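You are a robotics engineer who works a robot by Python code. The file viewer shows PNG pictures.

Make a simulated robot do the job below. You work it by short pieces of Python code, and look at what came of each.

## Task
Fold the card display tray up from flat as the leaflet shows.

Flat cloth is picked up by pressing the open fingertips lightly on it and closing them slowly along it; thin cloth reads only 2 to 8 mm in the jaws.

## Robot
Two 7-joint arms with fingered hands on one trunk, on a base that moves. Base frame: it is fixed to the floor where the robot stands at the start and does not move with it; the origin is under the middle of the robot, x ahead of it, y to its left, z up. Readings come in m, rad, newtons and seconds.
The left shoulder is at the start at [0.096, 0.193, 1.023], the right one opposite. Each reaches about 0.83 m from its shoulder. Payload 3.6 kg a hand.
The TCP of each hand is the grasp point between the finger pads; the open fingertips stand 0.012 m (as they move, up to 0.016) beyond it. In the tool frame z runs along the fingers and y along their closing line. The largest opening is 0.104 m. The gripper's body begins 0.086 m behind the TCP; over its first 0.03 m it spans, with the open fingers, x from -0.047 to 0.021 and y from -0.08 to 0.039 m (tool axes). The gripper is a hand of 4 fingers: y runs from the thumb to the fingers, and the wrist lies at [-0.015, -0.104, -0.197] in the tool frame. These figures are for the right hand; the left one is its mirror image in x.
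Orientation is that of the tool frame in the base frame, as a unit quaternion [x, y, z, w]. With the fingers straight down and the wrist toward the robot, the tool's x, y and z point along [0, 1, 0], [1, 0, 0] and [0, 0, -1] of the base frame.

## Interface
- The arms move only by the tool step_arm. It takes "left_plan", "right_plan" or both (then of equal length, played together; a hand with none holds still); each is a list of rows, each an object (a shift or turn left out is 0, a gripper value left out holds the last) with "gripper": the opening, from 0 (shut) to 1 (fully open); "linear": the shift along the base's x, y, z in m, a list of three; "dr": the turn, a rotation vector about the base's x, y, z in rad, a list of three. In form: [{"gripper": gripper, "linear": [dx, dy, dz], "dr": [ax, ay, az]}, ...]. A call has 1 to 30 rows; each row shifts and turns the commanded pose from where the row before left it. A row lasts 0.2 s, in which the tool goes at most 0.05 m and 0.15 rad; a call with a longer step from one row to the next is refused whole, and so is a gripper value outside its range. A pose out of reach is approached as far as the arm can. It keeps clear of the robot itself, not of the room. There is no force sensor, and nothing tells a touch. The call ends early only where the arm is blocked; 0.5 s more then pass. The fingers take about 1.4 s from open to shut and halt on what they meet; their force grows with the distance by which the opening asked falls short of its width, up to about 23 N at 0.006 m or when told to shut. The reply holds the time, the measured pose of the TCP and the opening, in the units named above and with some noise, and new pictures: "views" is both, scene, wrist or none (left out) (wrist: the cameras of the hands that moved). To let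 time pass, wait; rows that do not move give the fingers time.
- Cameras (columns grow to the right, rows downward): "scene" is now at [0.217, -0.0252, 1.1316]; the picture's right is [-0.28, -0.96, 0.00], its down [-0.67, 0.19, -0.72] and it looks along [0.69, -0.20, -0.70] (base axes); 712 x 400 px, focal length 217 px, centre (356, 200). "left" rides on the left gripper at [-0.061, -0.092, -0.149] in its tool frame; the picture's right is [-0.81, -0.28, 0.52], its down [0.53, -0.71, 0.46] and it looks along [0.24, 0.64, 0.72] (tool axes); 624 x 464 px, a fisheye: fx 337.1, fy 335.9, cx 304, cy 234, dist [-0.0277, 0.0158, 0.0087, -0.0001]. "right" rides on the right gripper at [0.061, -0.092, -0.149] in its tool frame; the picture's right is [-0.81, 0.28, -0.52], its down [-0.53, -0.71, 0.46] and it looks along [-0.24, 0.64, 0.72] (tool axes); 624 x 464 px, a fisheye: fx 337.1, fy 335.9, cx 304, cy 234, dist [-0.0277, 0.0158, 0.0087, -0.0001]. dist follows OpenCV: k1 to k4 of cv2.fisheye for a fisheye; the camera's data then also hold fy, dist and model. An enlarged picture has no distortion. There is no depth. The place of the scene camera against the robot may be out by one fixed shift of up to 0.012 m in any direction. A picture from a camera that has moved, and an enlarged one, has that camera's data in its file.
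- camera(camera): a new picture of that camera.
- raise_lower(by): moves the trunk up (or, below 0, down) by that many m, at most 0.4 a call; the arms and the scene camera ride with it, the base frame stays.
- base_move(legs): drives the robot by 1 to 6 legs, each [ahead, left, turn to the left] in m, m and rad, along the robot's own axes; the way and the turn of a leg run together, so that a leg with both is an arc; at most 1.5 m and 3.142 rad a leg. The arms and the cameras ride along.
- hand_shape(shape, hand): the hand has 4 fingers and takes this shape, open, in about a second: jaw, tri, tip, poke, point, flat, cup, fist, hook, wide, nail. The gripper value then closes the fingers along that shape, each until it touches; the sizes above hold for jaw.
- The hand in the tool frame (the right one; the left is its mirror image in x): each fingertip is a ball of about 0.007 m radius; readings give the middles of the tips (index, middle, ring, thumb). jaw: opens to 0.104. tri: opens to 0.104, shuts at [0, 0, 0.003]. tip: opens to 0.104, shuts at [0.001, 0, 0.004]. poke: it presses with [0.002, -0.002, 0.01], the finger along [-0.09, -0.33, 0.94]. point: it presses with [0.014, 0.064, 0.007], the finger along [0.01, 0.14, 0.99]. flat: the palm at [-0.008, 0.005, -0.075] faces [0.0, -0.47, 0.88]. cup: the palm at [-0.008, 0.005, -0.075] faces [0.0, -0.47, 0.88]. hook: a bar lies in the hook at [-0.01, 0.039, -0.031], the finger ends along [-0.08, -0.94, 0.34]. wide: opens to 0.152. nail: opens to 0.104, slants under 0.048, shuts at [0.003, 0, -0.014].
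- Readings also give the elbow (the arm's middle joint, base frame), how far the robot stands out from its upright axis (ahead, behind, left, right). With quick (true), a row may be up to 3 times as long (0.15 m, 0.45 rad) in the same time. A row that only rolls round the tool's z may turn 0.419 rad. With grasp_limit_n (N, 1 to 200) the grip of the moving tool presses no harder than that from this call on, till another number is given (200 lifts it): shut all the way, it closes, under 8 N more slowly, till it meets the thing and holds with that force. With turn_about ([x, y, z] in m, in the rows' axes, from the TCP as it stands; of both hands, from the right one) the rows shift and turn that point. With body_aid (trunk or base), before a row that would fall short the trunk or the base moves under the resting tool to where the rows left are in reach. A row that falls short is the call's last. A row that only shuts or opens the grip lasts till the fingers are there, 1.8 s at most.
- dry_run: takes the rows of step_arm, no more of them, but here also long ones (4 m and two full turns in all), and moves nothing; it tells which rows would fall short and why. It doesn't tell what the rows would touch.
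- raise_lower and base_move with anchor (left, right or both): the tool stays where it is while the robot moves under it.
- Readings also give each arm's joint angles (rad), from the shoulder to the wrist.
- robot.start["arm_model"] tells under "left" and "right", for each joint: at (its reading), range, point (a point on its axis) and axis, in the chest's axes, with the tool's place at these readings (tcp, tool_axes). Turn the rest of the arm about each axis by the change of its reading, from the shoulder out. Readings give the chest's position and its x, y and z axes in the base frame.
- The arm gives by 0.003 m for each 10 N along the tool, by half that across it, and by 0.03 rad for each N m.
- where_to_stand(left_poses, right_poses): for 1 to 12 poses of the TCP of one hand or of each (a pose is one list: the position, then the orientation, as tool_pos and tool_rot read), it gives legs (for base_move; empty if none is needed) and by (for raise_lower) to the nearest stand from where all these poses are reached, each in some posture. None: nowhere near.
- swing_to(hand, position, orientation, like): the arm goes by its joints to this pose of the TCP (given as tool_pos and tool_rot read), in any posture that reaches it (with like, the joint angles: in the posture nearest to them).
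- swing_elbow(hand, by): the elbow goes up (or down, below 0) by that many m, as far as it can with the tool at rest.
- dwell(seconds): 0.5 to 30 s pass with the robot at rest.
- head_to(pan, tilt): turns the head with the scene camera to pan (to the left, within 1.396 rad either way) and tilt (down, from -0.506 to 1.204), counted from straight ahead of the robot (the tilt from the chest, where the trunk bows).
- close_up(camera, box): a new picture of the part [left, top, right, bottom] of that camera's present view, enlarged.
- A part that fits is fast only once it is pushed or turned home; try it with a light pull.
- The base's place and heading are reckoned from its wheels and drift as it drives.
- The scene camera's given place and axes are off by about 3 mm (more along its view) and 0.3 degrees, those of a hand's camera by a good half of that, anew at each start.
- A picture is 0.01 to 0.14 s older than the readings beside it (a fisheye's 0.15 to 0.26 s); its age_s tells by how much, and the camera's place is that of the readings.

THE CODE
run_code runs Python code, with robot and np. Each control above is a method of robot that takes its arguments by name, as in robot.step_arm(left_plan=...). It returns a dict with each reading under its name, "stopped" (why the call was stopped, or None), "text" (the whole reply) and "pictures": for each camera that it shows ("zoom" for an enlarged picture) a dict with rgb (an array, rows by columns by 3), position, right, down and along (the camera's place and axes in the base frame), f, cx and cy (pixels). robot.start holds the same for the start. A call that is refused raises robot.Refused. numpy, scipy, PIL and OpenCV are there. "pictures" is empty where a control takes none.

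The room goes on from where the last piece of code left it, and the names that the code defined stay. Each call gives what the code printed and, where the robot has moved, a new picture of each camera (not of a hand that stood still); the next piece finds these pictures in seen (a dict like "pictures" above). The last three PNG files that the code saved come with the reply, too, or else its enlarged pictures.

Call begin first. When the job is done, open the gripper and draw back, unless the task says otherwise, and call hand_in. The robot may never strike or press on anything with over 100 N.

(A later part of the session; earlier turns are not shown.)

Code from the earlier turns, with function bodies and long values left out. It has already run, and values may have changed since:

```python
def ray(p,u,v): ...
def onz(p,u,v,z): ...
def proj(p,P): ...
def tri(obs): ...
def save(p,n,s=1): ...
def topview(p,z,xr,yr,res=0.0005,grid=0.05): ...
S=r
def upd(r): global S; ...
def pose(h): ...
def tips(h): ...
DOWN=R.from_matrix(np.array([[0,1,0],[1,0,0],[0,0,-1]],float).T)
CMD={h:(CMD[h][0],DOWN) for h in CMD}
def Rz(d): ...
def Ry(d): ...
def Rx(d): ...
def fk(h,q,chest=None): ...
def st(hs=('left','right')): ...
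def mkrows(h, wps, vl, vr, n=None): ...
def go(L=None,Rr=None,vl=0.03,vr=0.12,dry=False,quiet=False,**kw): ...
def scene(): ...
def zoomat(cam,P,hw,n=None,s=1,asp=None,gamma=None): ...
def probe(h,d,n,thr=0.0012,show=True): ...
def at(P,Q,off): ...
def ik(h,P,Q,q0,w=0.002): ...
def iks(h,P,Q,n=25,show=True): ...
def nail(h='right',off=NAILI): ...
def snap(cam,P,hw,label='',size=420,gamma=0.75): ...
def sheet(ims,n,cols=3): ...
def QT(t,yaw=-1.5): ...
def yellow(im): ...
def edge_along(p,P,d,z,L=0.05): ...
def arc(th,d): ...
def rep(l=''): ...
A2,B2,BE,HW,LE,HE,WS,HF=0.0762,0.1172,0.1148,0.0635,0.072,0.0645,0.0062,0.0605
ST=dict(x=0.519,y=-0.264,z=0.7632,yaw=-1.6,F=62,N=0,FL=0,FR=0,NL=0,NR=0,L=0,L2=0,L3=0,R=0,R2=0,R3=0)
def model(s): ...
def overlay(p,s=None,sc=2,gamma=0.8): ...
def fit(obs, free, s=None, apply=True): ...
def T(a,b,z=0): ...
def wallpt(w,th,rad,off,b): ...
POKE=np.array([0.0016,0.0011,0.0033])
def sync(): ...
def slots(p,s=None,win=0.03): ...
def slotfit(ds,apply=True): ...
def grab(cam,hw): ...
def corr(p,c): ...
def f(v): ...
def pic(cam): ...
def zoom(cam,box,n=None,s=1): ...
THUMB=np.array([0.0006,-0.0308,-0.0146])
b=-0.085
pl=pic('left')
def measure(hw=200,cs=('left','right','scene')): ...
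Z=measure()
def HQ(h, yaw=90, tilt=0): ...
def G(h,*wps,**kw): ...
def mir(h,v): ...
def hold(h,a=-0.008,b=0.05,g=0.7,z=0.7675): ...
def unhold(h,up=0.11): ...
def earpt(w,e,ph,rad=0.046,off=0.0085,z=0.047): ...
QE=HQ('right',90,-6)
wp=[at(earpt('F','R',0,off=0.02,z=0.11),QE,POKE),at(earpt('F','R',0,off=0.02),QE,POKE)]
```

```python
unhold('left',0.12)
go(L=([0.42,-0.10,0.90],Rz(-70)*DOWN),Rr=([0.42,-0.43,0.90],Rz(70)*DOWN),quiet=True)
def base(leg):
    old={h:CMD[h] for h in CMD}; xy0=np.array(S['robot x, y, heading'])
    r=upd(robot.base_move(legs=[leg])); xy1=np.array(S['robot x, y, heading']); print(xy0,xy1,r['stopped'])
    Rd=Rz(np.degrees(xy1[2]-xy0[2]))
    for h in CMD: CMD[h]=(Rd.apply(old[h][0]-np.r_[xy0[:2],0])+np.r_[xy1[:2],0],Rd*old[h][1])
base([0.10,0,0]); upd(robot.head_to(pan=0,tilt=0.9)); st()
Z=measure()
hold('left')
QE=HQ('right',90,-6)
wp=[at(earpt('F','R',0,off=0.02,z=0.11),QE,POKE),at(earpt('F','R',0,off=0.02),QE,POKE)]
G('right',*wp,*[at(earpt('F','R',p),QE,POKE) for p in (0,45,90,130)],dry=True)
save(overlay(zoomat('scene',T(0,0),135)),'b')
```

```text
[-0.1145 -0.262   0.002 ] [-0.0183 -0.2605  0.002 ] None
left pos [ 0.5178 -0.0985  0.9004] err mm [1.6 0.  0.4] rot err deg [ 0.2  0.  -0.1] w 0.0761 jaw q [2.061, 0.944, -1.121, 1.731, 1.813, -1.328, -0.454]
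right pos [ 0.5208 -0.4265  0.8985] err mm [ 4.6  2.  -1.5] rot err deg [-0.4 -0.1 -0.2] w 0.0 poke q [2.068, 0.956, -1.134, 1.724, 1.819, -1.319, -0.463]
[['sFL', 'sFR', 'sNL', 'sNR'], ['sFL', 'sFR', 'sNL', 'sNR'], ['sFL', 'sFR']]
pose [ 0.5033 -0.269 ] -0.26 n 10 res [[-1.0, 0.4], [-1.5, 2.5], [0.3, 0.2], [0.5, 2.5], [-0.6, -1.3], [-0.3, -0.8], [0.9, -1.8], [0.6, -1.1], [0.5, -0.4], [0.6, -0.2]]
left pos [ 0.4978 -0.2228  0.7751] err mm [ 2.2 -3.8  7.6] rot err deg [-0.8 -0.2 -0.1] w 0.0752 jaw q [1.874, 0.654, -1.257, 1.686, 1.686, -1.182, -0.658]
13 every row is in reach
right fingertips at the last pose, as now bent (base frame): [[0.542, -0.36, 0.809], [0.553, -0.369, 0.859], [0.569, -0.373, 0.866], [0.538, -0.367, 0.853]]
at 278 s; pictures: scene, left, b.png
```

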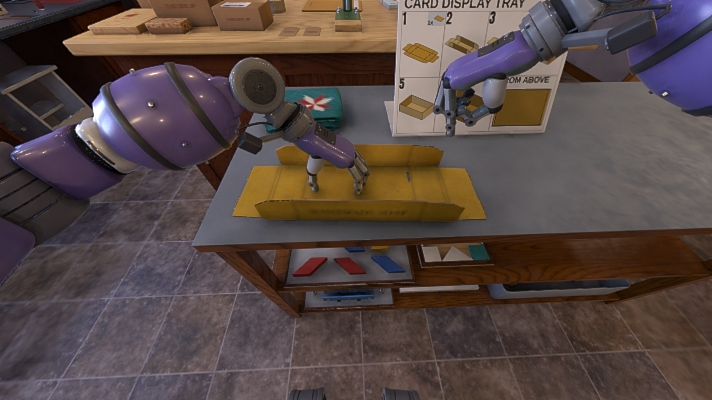

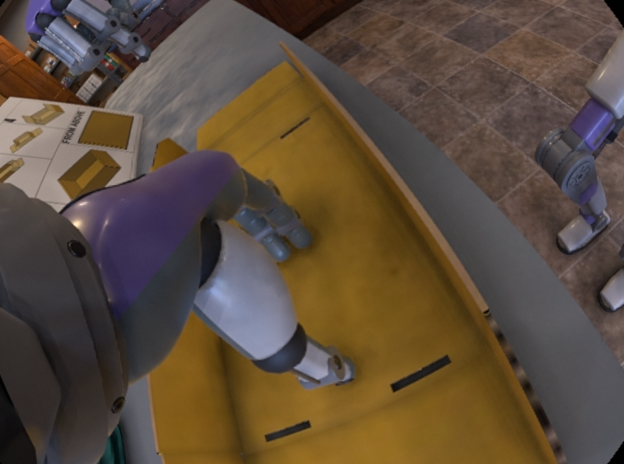

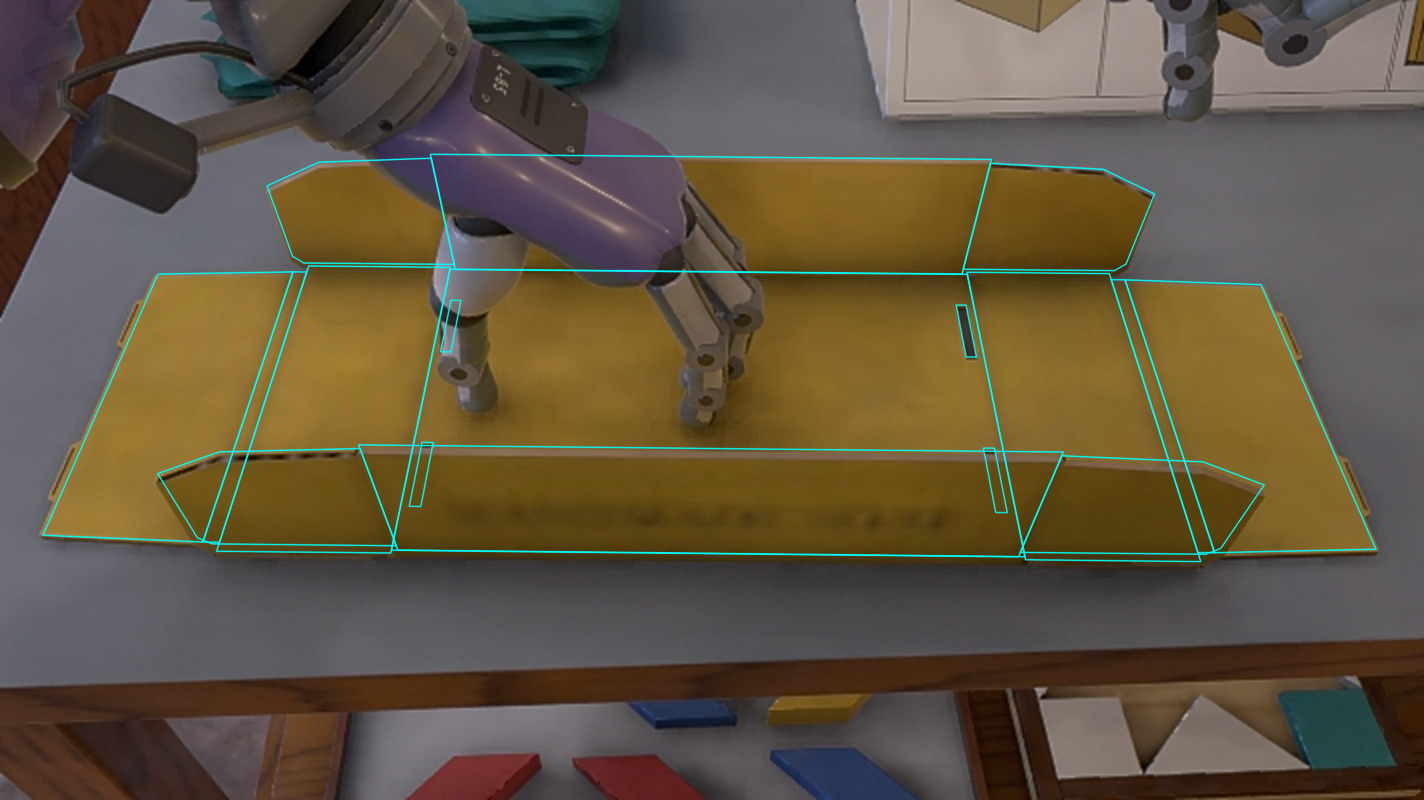

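```python
G('right',*wp,vl=0.015)
G('right',*[at(earpt('F','R',p),QE,POKE) for p in (0,15,30,45,60)],vl=0.005)
ST['FR']=58; save(overlay(zoomat('scene',T(0,-0.1),70)),'a')
G('right',*[at(earpt('F','R',p),QE,POKE) for p in (75,90,103,115)],vl=0.005)
ST['FR']=115; save(overlay(zoomat('scene',T(0,-0.1),70)),'b')
```

```text
right pos [ 0.6057 -0.4305  0.8137] err mm [5.3 1.2 0.1] rot err deg [-0.3 -0.2  0. ] w 0.0 poke q [1.955, 0.632, -1.114, 1.016, 1.937, -1.459, -1.241]
right pos [ 0.5497 -0.4134  0.8129] err mm [ 4.8  2.4 -0.7] rot err deg [-0.3 -0.2  0. ] w 0.0 poke q [1.888, 0.806, -1.124, 1.414, 1.951, -1.34, -1.051]
right pos [ 0.5393 -0.3707  0.8133] err mm [ 3.9  3.  -0.3] rot err deg [-0.3 -0.2 -0.1] w 0.0 poke q [1.88, 0.759, -1.131, 1.499, 1.899, -1.283, -0.934]
at 287 s; pictures: scene, right, a.png, b.png
```

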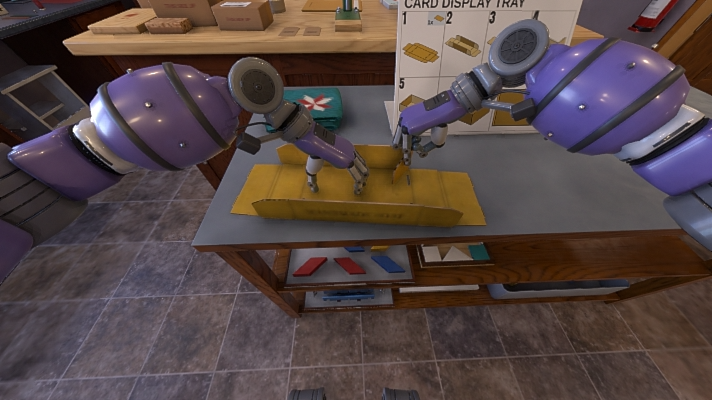

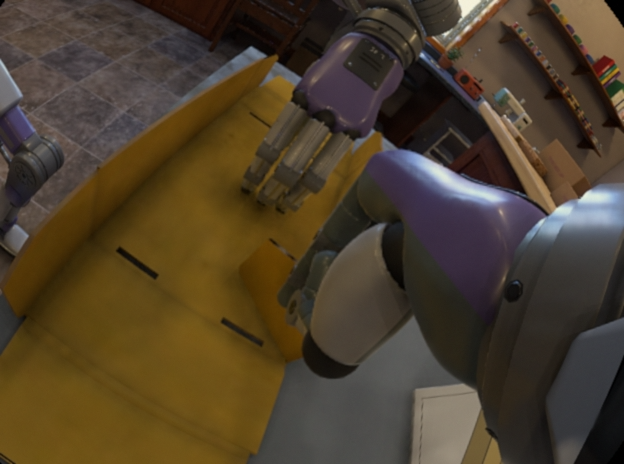

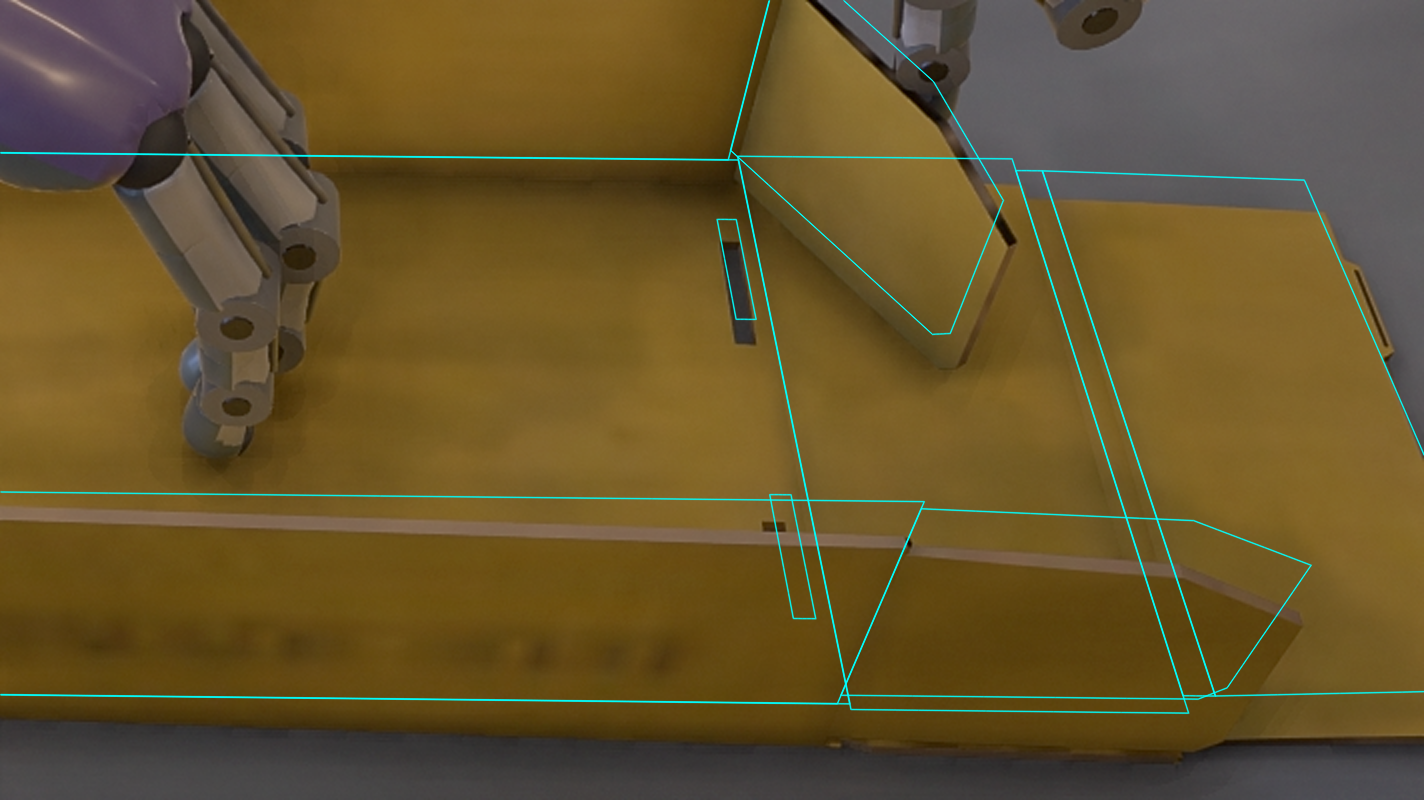

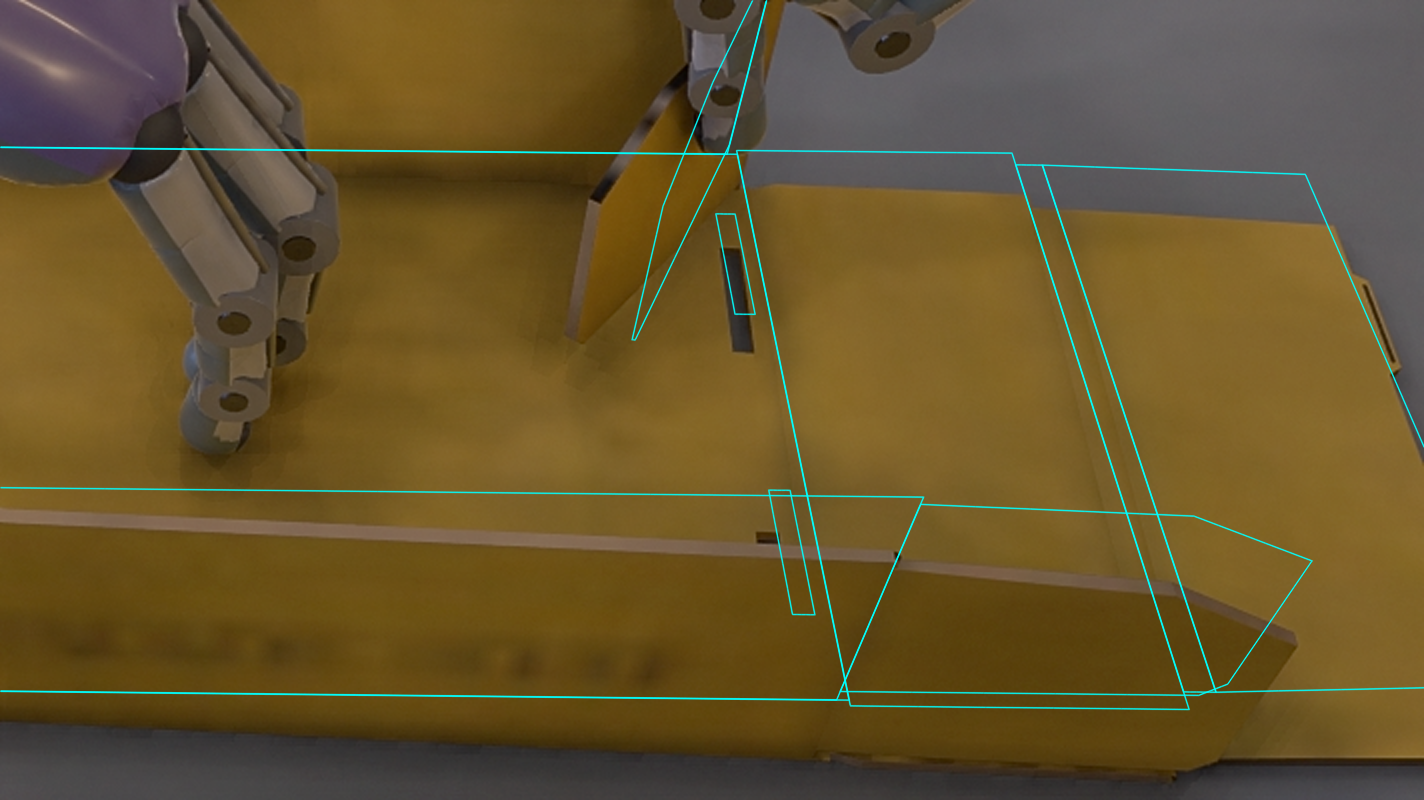

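```python
G('right',*[at(earpt('F','R',p,off=0.012),QE,POKE) for p in (100,80,62)],at(earpt('F','R',60,off=0.014,z=0.11),QE,POKE),vl=0.008)
CMD['right']=(CMD['right'][0]+[0.0035,0.0015,0],CMD['right'][1])
G('right',(T(0.02,-0.13,0.12),HQ('right',90,0)))
ST['FR']=88; upd(robot.dwell(seconds=0.6))
zr=zoomat('right',T(0,-0.11),150); zl=zoomat('left',T(0,0),200); zs=zoomat('scene',T(0,0),135)
slotfit([slots(z) for z in (zr,zl,zs)]); save(overlay(zr),'a')
```

```text
right pos [ 0.5513 -0.4182  0.8744] err mm [ 3.7  2.4 -2.2] rot err deg [-0.3 -0.2  0. ] w 0.0 poke q [1.979, 0.789, -1.066, 1.386, 1.969, -1.456, -0.984]
right pos [ 0.5234 -0.3981  0.8816] err mm [ 0.6  1.  -1.8] rot err deg [-0.7  0.   0. ] w 0.0 poke q [2.058, 0.806, -1.141, 1.56, 1.92, -1.443, -0.806]
pose [ 0.4982 -0.2658] -2.86 n 5 res [[0.5, -0.6], [-0.1, 0.2], [0.1, 0.3], [-0.3, 0.2], [-0.2, -0.0]]
at 292 s; pictures: scene, right, a.png
```

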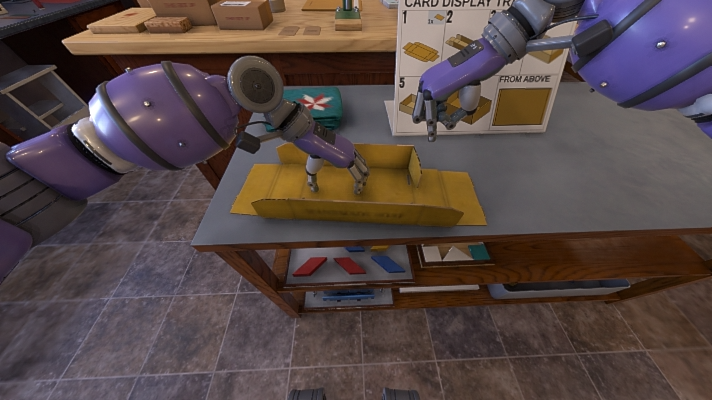

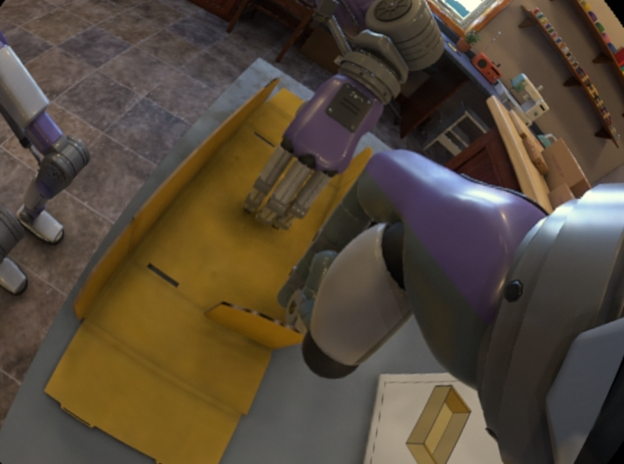

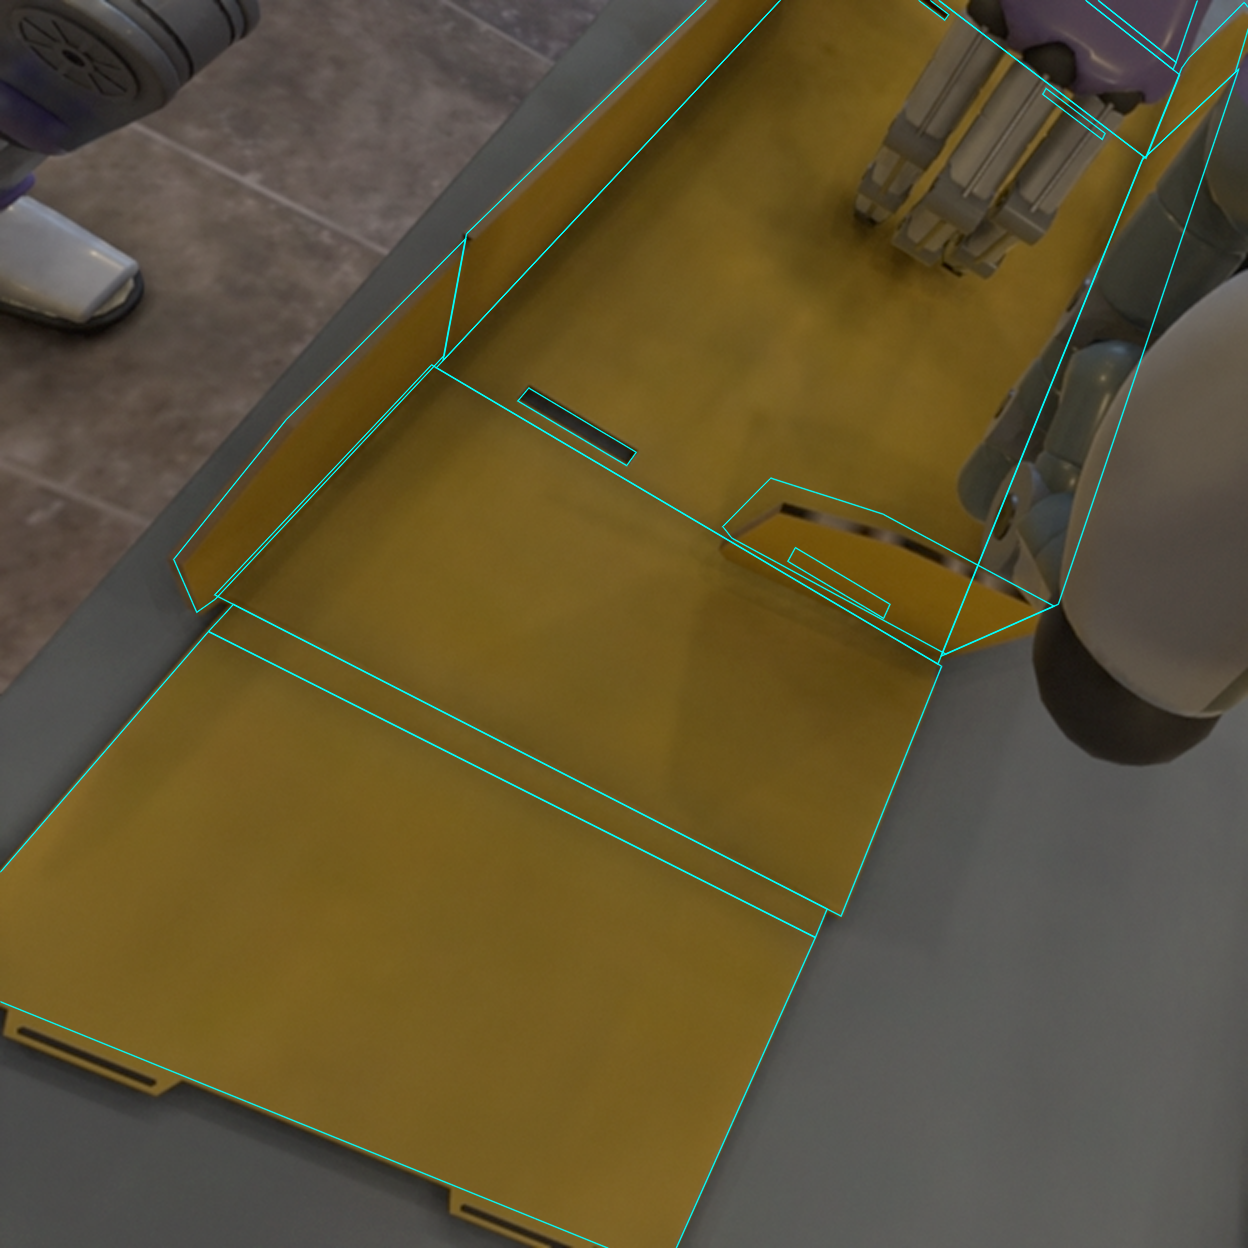

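```python
fit([(zr,2,{'eFR3':(783,508),'eFR4':(900,543)})],['FR'])
QE=HQ('right',90,-6)
G('right',at(earpt('N','R',0,off=0.02,z=0.115),QE,POKE),at(earpt('N','R',0,off=0.02),QE,POKE),vl=0.015)
G('right',*[at(earpt('N','R',p),QE,POKE) for p in (0,15,30,45,60,75,90,103,112)],vl=0.005)
upd(robot.dwell(seconds=0.5)); zs=zoomat('scene',T(0,-0.02),95); zl=zoomat('left',T(0,0),200); slotfit([slots(zs),slots(zl)])
ST['NR']=118; save(overlay(zs),'b')
```

```text
{'FR': 82.9075} resid mm [-5.9 -1.6 -5.6 -3.2]
right pos [ 0.3971 -0.4227  0.8144] err mm [1.5 0.4 0.8] rot err deg [-0.2 -0.2 -0.2] w 0.0 poke q [1.728, 1.253, -1.089, 2.129, 1.957, -1.093, -0.785]
right pos [ 0.463  -0.3709  0.8142] err mm [-1.2  0.2  0.6] rot err deg [-0.3  0.  -0. ] w 0.0 poke q [1.833, 0.969, -1.148, 1.895, 1.868, -1.145, -0.714]
pose [ 0.4834 -0.2513] -9.21 n 3 res [[-1.5, -12.9], [4.3, 1.2], [-2.8, 11.7]]
at 301 s; pictures: scene, right, left, b.png
```

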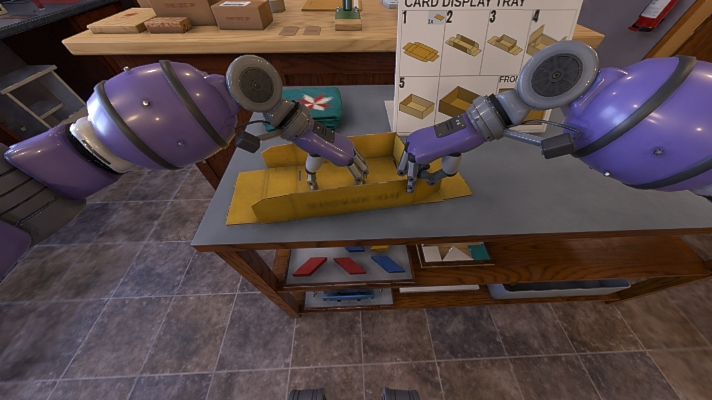

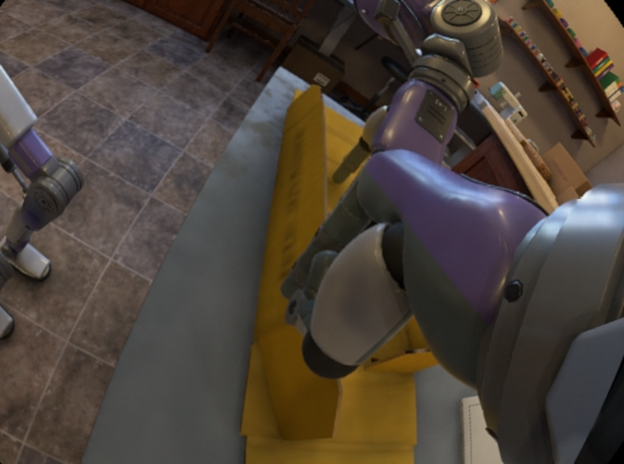

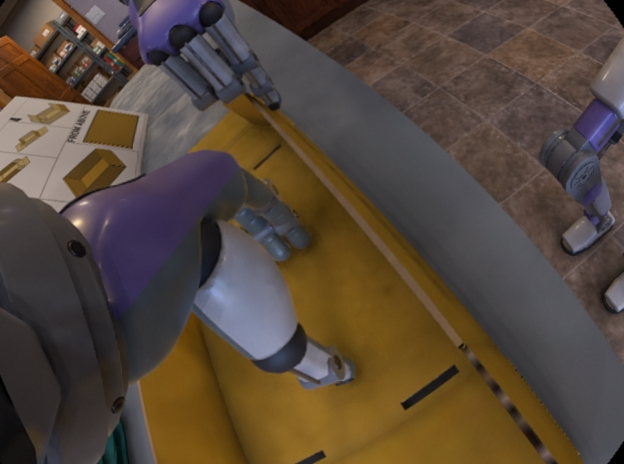

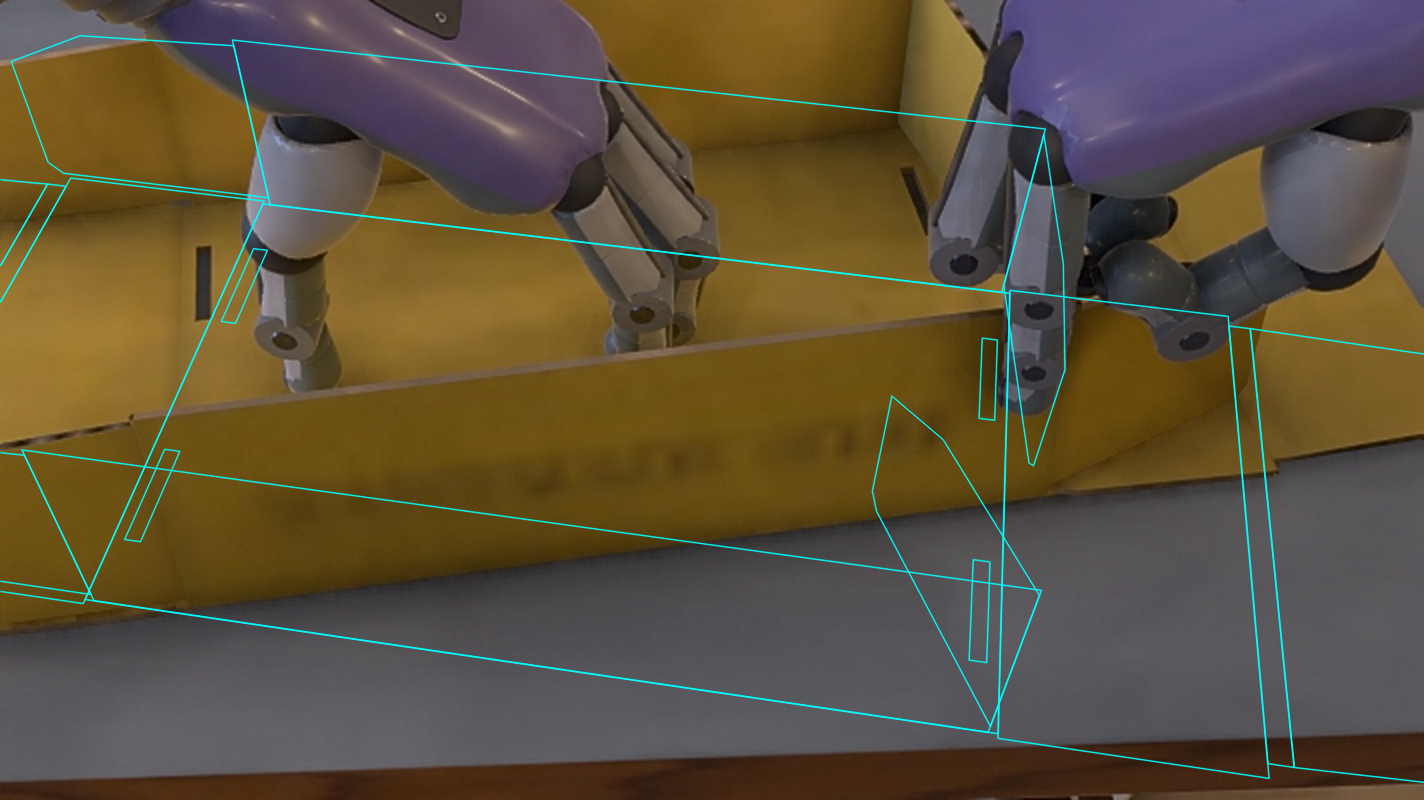

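```python
G('right',(CMD['right'][0]+[-0.035,0,0.004],None),(CMD['right'][0]+[-0.04,0,0.07],None),vl=0.008)
unhold('left',0.12)
go(L=([0.52,-0.10,0.90],Rz(-70)*DOWN),Rr=([0.52,-0.43,0.90],Rz(70)*DOWN))
ST.update(x=0.518,y=-0.262,yaw=7,NR=0)
Z=measure()
save(overlay(Z['scene']),'a'); save(overlay(Z['right'],sc=1.5),'b')
```

```text
right pos [ 0.424  -0.3705  0.8826] err mm [-0.2  0.6 -1. ] rot err deg [-0.  -0.3 -0.1] w 0.0 poke q [1.932, 1.037, -1.07, 2.054, 1.939, -1.213, -0.55]
left pos [ 0.523  -0.099   0.9022] err mm [3.  1.  2.2] rot err deg [ 0.4  0.3 -0.2] w 0.0745 jaw q [2.053, 0.925, -1.096, 1.71, 1.801, -1.353, -0.452]
right pos [ 0.5212 -0.4303  0.8976] err mm [ 1.2 -0.3 -2.4] rot err deg [-0.2 -0.2 -0.1] w 0.0 poke q [2.049, 0.96, -1.11, 1.723, 1.813, -1.328, -0.475]
[['sFL', 'sNL', 'sNR'], ['sFL', 'sNL', 'sNR'], ['sFL']]
pose [ 0.5202 -0.2514] 9.17 n 7 res [[-1.0, 0.0], [-0.4, 0.3], [-0.4, 1.0], [0.3, -0.5], [1.5, -0.5], [0.4, -0.3], [-0.4, -0.0]]
at 310 s; pictures: scene, right, left, a.png, b.png
```

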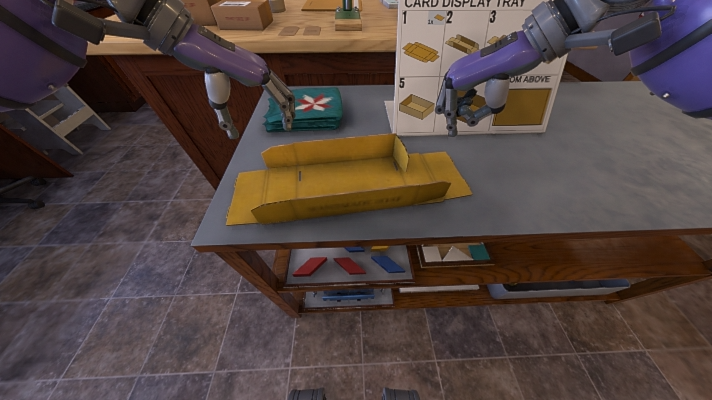

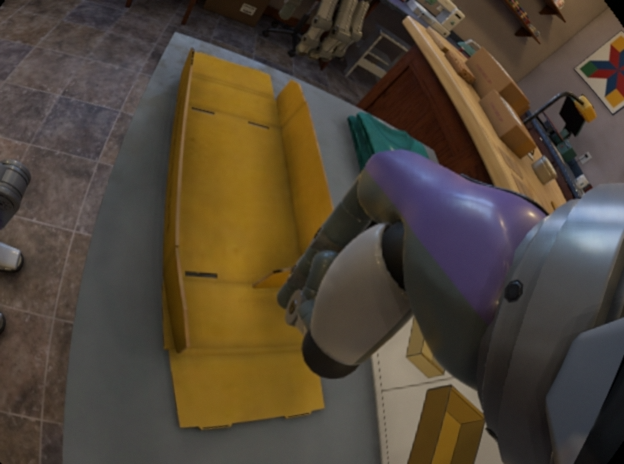

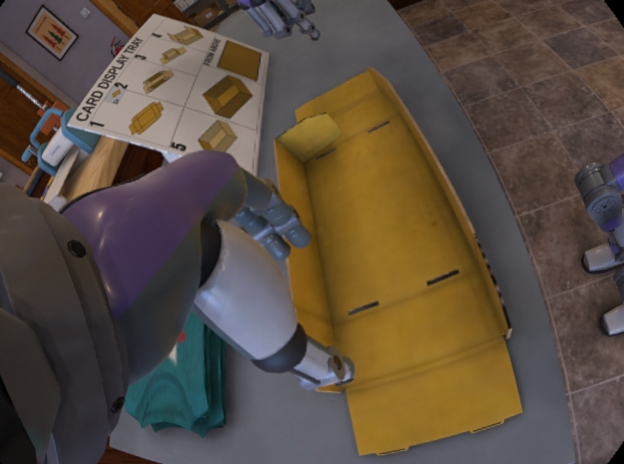

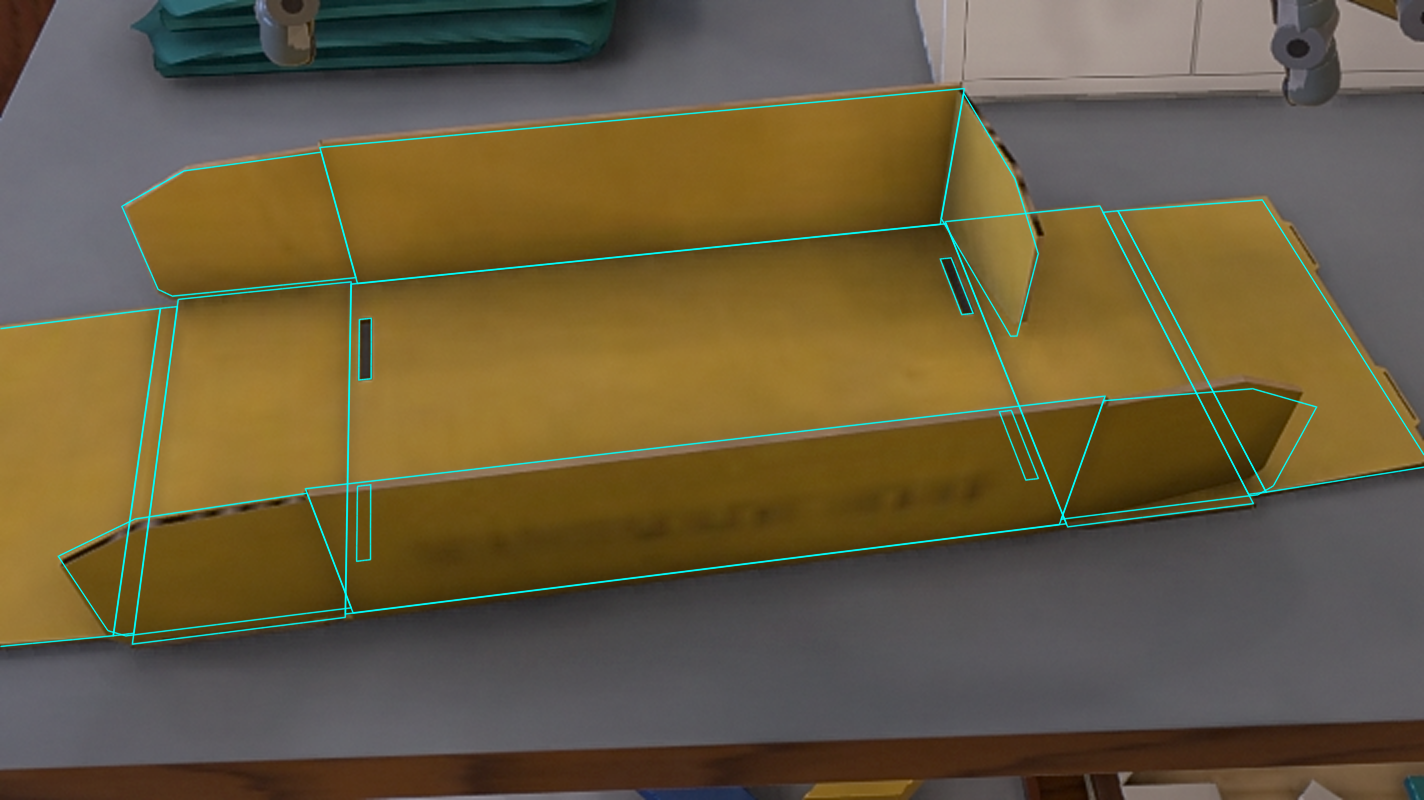

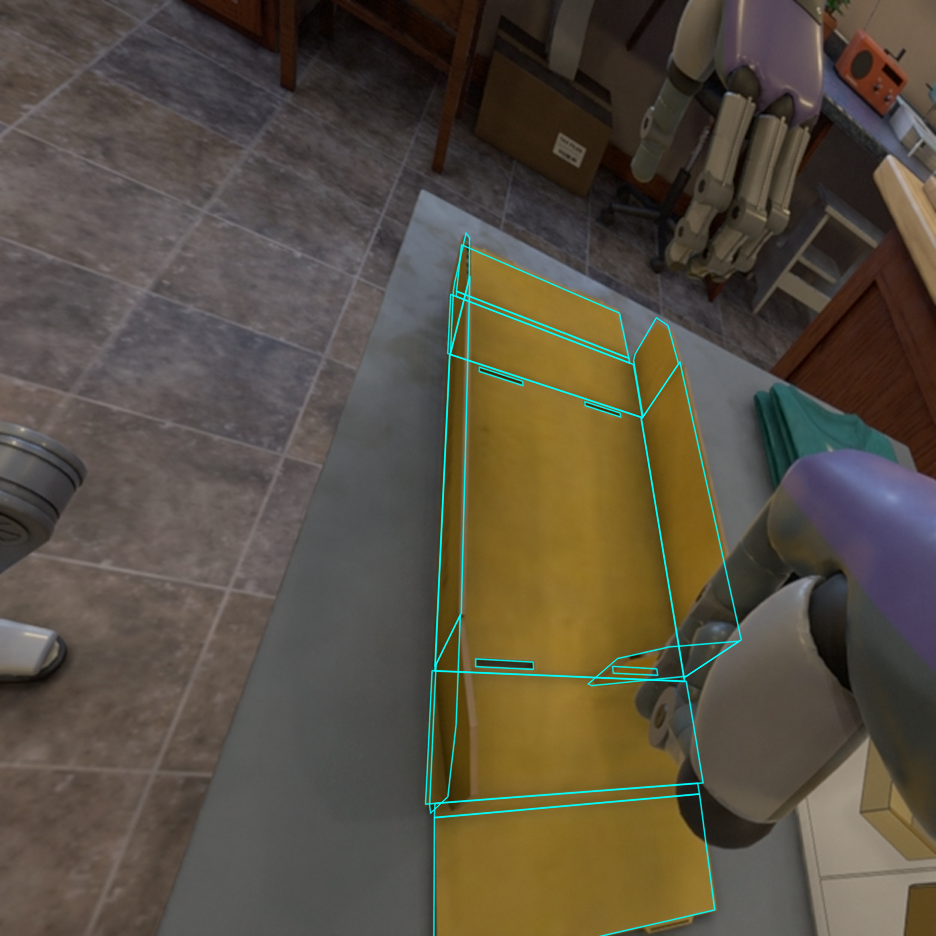

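```python
ST.update(F=86.5,NR=8)
QP=Rz(40)*Ry(0)*DOWN; b=-0.095
G('right',at(wallpt('F',87,0.11,0.022,b),QP,POKE),at(wallpt('F',87,0.05,0.02,b),QP,POKE),vl=0.015,quiet=True)
G('right',at(wallpt('F',87,0.05,0.0085-0.032,b),QP,POKE),vl=0.004)
G('right',at(wallpt('F',87,0.05,0.0,b),QP,POKE),at(wallpt('F',87,0.12,0.0,b),QP,POKE),([0.52,-0.43,0.90],Rz(70)*DOWN),vl=0.02)
ST.update(x=0.505,y=-0.255,yaw=2)
Z=measure(); save(overlay(Z['scene']),'a')
```

```text
right pos [ 0.5903 -0.3373  0.8163] err mm [ 0.1  1.  -1.6] rot err deg [-0.1  0.  -0.3] w 0.0 poke q [2.014, 0.696, -1.318, 1.676, 1.258, -1.089, 0.288]
right pos [ 0.5203 -0.4279  0.899 ] err mm [ 0.3  2.1 -1. ] rot err deg [-0.1 -0.5  0.1] w 0.0 poke q [2.075, 0.967, -1.136, 1.728, 1.829, -1.316, -0.471]
[['sFL', 'sFR', 'sNL', 'sNR'], ['sFL', 'sNL', 'sNR'], ['sFL', 'sFR']]
pose [ 0.4962 -0.2488] 2.16 n 9 res [[-1.0, -0.1], [-1.7, 0.3], [-0.1, -0.2], [0.4, 0.7], [0.1, 0.2], [1.4, -0.6], [1.2, -0.3], [-0.2, -0.1], [-0.1, 0.1]]
at 320 s; pictures: scene, a.png
```

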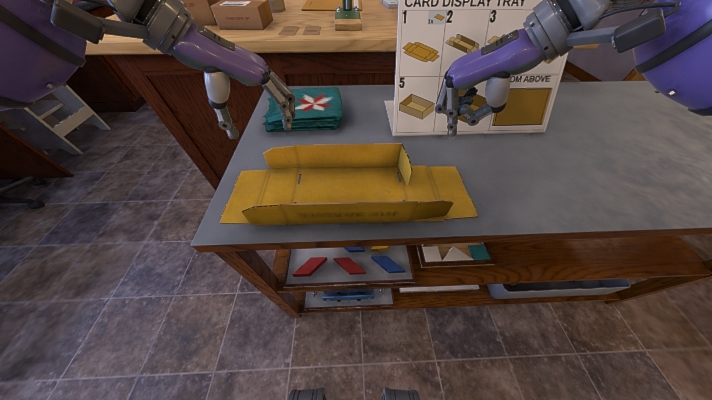

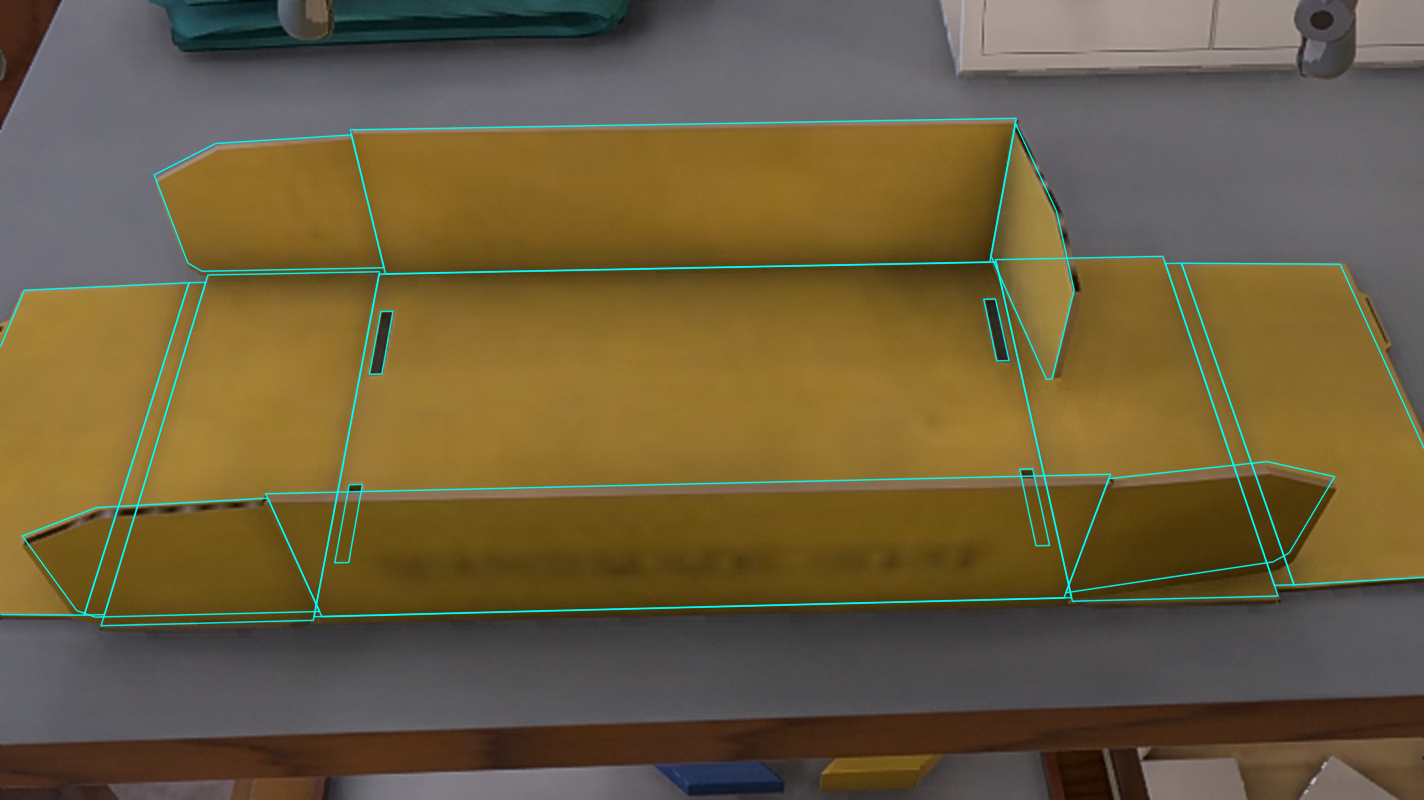

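```python
def brace(h,w,b=0.04,g=0.9,z=0.7665):
    s=1 if h=='left' else -1
    a,yaw=(-0.0505,100) if w=='N' else (0.030,80)
    Q=HQ(h,yaw,3); P=T(a,s*b); P1=T(a*0.75,s*b)
    G(h,([P1[0],P1[1],0.87],Q,g),quiet=True); G(h,([P1[0],P1[1],0.787],Q),vl=0.015,quiet=True); G(h,([P[0],P[1],0.784],Q),([P[0],P[1],z],Q),vl=0.004)
brace('left','N'); print([np.round(Rz(-ST['yaw']).apply(t-T(0,0)),4) for t in tips('left')])
def track(cams=('scene','left','right'),win=0.012):
    upd(robot.dwell(seconds=0.5)); Z={c:zoomat(c,T(0,0),200 if c!='scene' else 115) for c in cams}
    D=[slots(z,win=win) for z in Z.values()]
    if len({k for d in D for k in d})>1: slotfit(D)
    else: print('no slots',D)
    return Z
Z=track()
QE=HQ('right',80,-6); kw=dict(rad=0.057,z=0.046)
G('right',at(earpt('N','R',0,0.057,0.02,0.115),QE,POKE),at(earpt('N','R',0,0.057,0.02,0.046),QE,POKE),vl=0.015)
G('right',*[at(earpt('N','R',p,**kw),QE,POKE) for p in (5,20,35,50)],vl=0.005)
ST['NR']=50; Z=track(win=0.02); save(overlay(Z['scene']),'a')
```

```text
left pos [ 0.4453 -0.2136  0.7749] err mm [ 1.  -2.9  8.4] rot err deg [-1.4 -0.4 -0.1] w 0.0912 jaw q [1.845, 0.735, -1.253, 1.873, 1.696, -1.211, -0.677]
[array([-0.0653, -0.0136,  0.0064]), array([-0.0483, -0.0168,  0.0069]), array([-0.0323, -0.0208,  0.0109]), array([-0.04  ,  0.0915,  0.0093])]
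pose [ 0.4968 -0.2487] 1.63 n 5 res [[-0.9, -0.2], [-1.4, -0.7], [-0.5, -0.1], [1.7, 0.4], [1.0, 0.5]]
right pos [ 0.4078 -0.4253  0.8113] err mm [ 0.9 -0.5 -1.3] rot err deg [-0.4 -0.2 -0.4] w 0.0 poke q [1.784, 1.271, -1.162, 2.135, 1.915, -1.023, -0.698]
right pos [ 0.4649 -0.4091  0.8107] err mm [ 0.3  0.2 -1.9] rot err deg [-0.4 -0.1 -0.4] w 0.0 poke q [1.819, 1.086, -1.152, 1.918, 1.887, -1.098, -0.717]
pose [ 0.4917 -0.2493] 4.77 n 4 res [[-0.7, 4.2], [-10.2, 1.7], [-9.7, -1.9], [20.7, -3.9]]
at 334 s; pictures: scene, right, left, a.png
```

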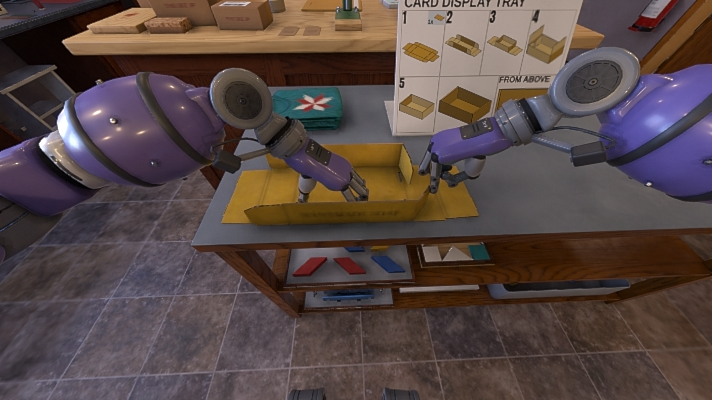

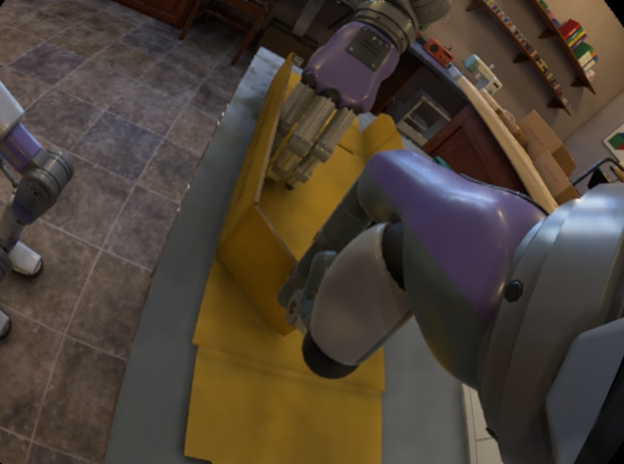

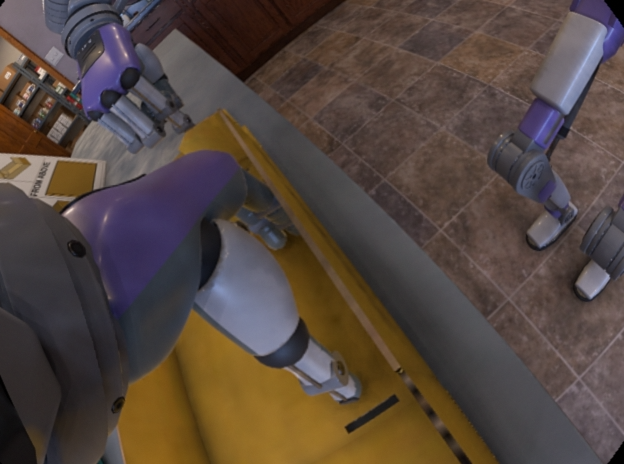

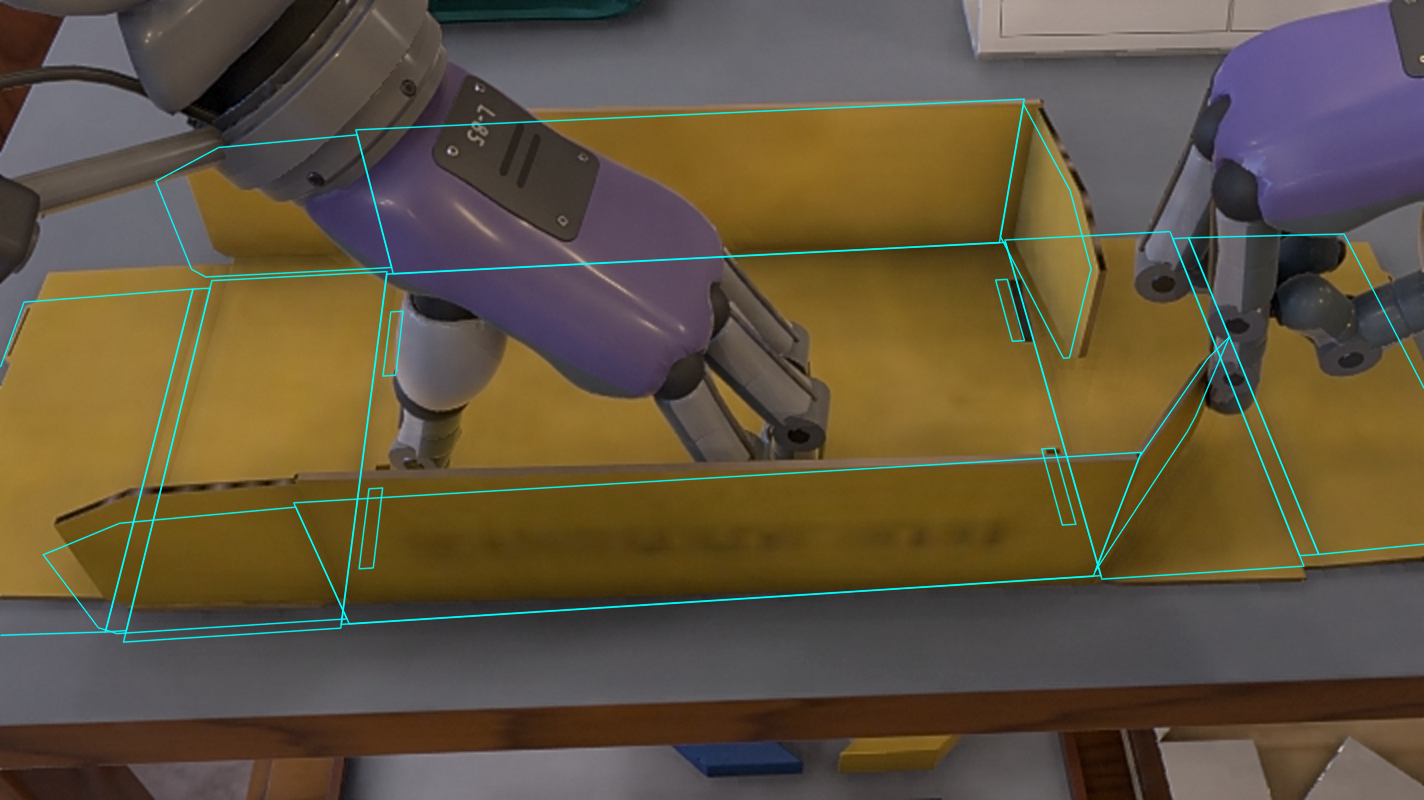

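```python
import itertools
def slotfit(ds,apply=True,tol=0.003):
    A=[];B=[]
    for d in ds:
        for k,v in d.items(): A.append([0.0407*(1 if k[1]=='F' else -1),0.1118*(1 if k[2]=='L' else -1)]); B.append(v)
    A=np.array(A);B=np.array(B)
    def sol(A,B):
        a=A-A.mean(0); b_=B-B.mean(0)
        th=np.arctan2((a[:,0]*b_[:,1]-a[:,1]*b_[:,0]).sum(),(a*b_).sum()); Rm=np.array([[np.cos(th),-np.sin(th)],[np.sin(th),np.cos(th)]])
        return th,Rm,B.mean(0)-Rm@A.mean(0)
    best=None
    for i,j in itertools.combinations(range(len(A)),2):
        if np.allclose(A[i],A[j]): continue
        th,Rm,t=sol(A[[i,j]],B[[i,j]]); e=np.linalg.norm(A@Rm.T+t-B,axis=1); m=e<tol
        if m[i] and m[j] and (best is None or (m.sum(),-e[m].sum())>best[0]): best=((m.sum(),-e[m].sum()),m)
    if best is None: print('no fit'); return
    m=best[1]; th,Rm,t=sol(A[m],B[m]); print('pose',t,round(np.degrees(th),2),'n',m.sum(),'of',len(A),'max res',np.round(np.abs(A[m]@Rm.T+t-B[m]).max()*1000,1))
    if apply: ST.update(x=t[0],y=t[1],yaw=np.degrees(th))
ST.update(x=0.4968,y=-0.2487,yaw=1.63); Z=track()
G('right',*[at(earpt('N','R',p,**kw),QE,POKE) for p in (65,80,95,108,118)],vl=0.005)
ST['NR']=120; Z=track(); save(overlay(Z['scene']),'a')
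```

```text
pose [ 0.4967 -0.2501] 2.19 n 3 of 3 max res 1.2
right pos [ 0.4798 -0.3492  0.8115] err mm [-0.  -1.1 -1.1] rot err deg [-0.4 -0.1 -0.4] w 0.0 poke q [1.854, 0.913, -1.194, 1.883, 1.768, -1.07, -0.569]
pose [ 0.4971 -0.25  ] 2.45 n 3 of 3 max res 1.0
at 339 s; pictures: scene, right, a.png
```

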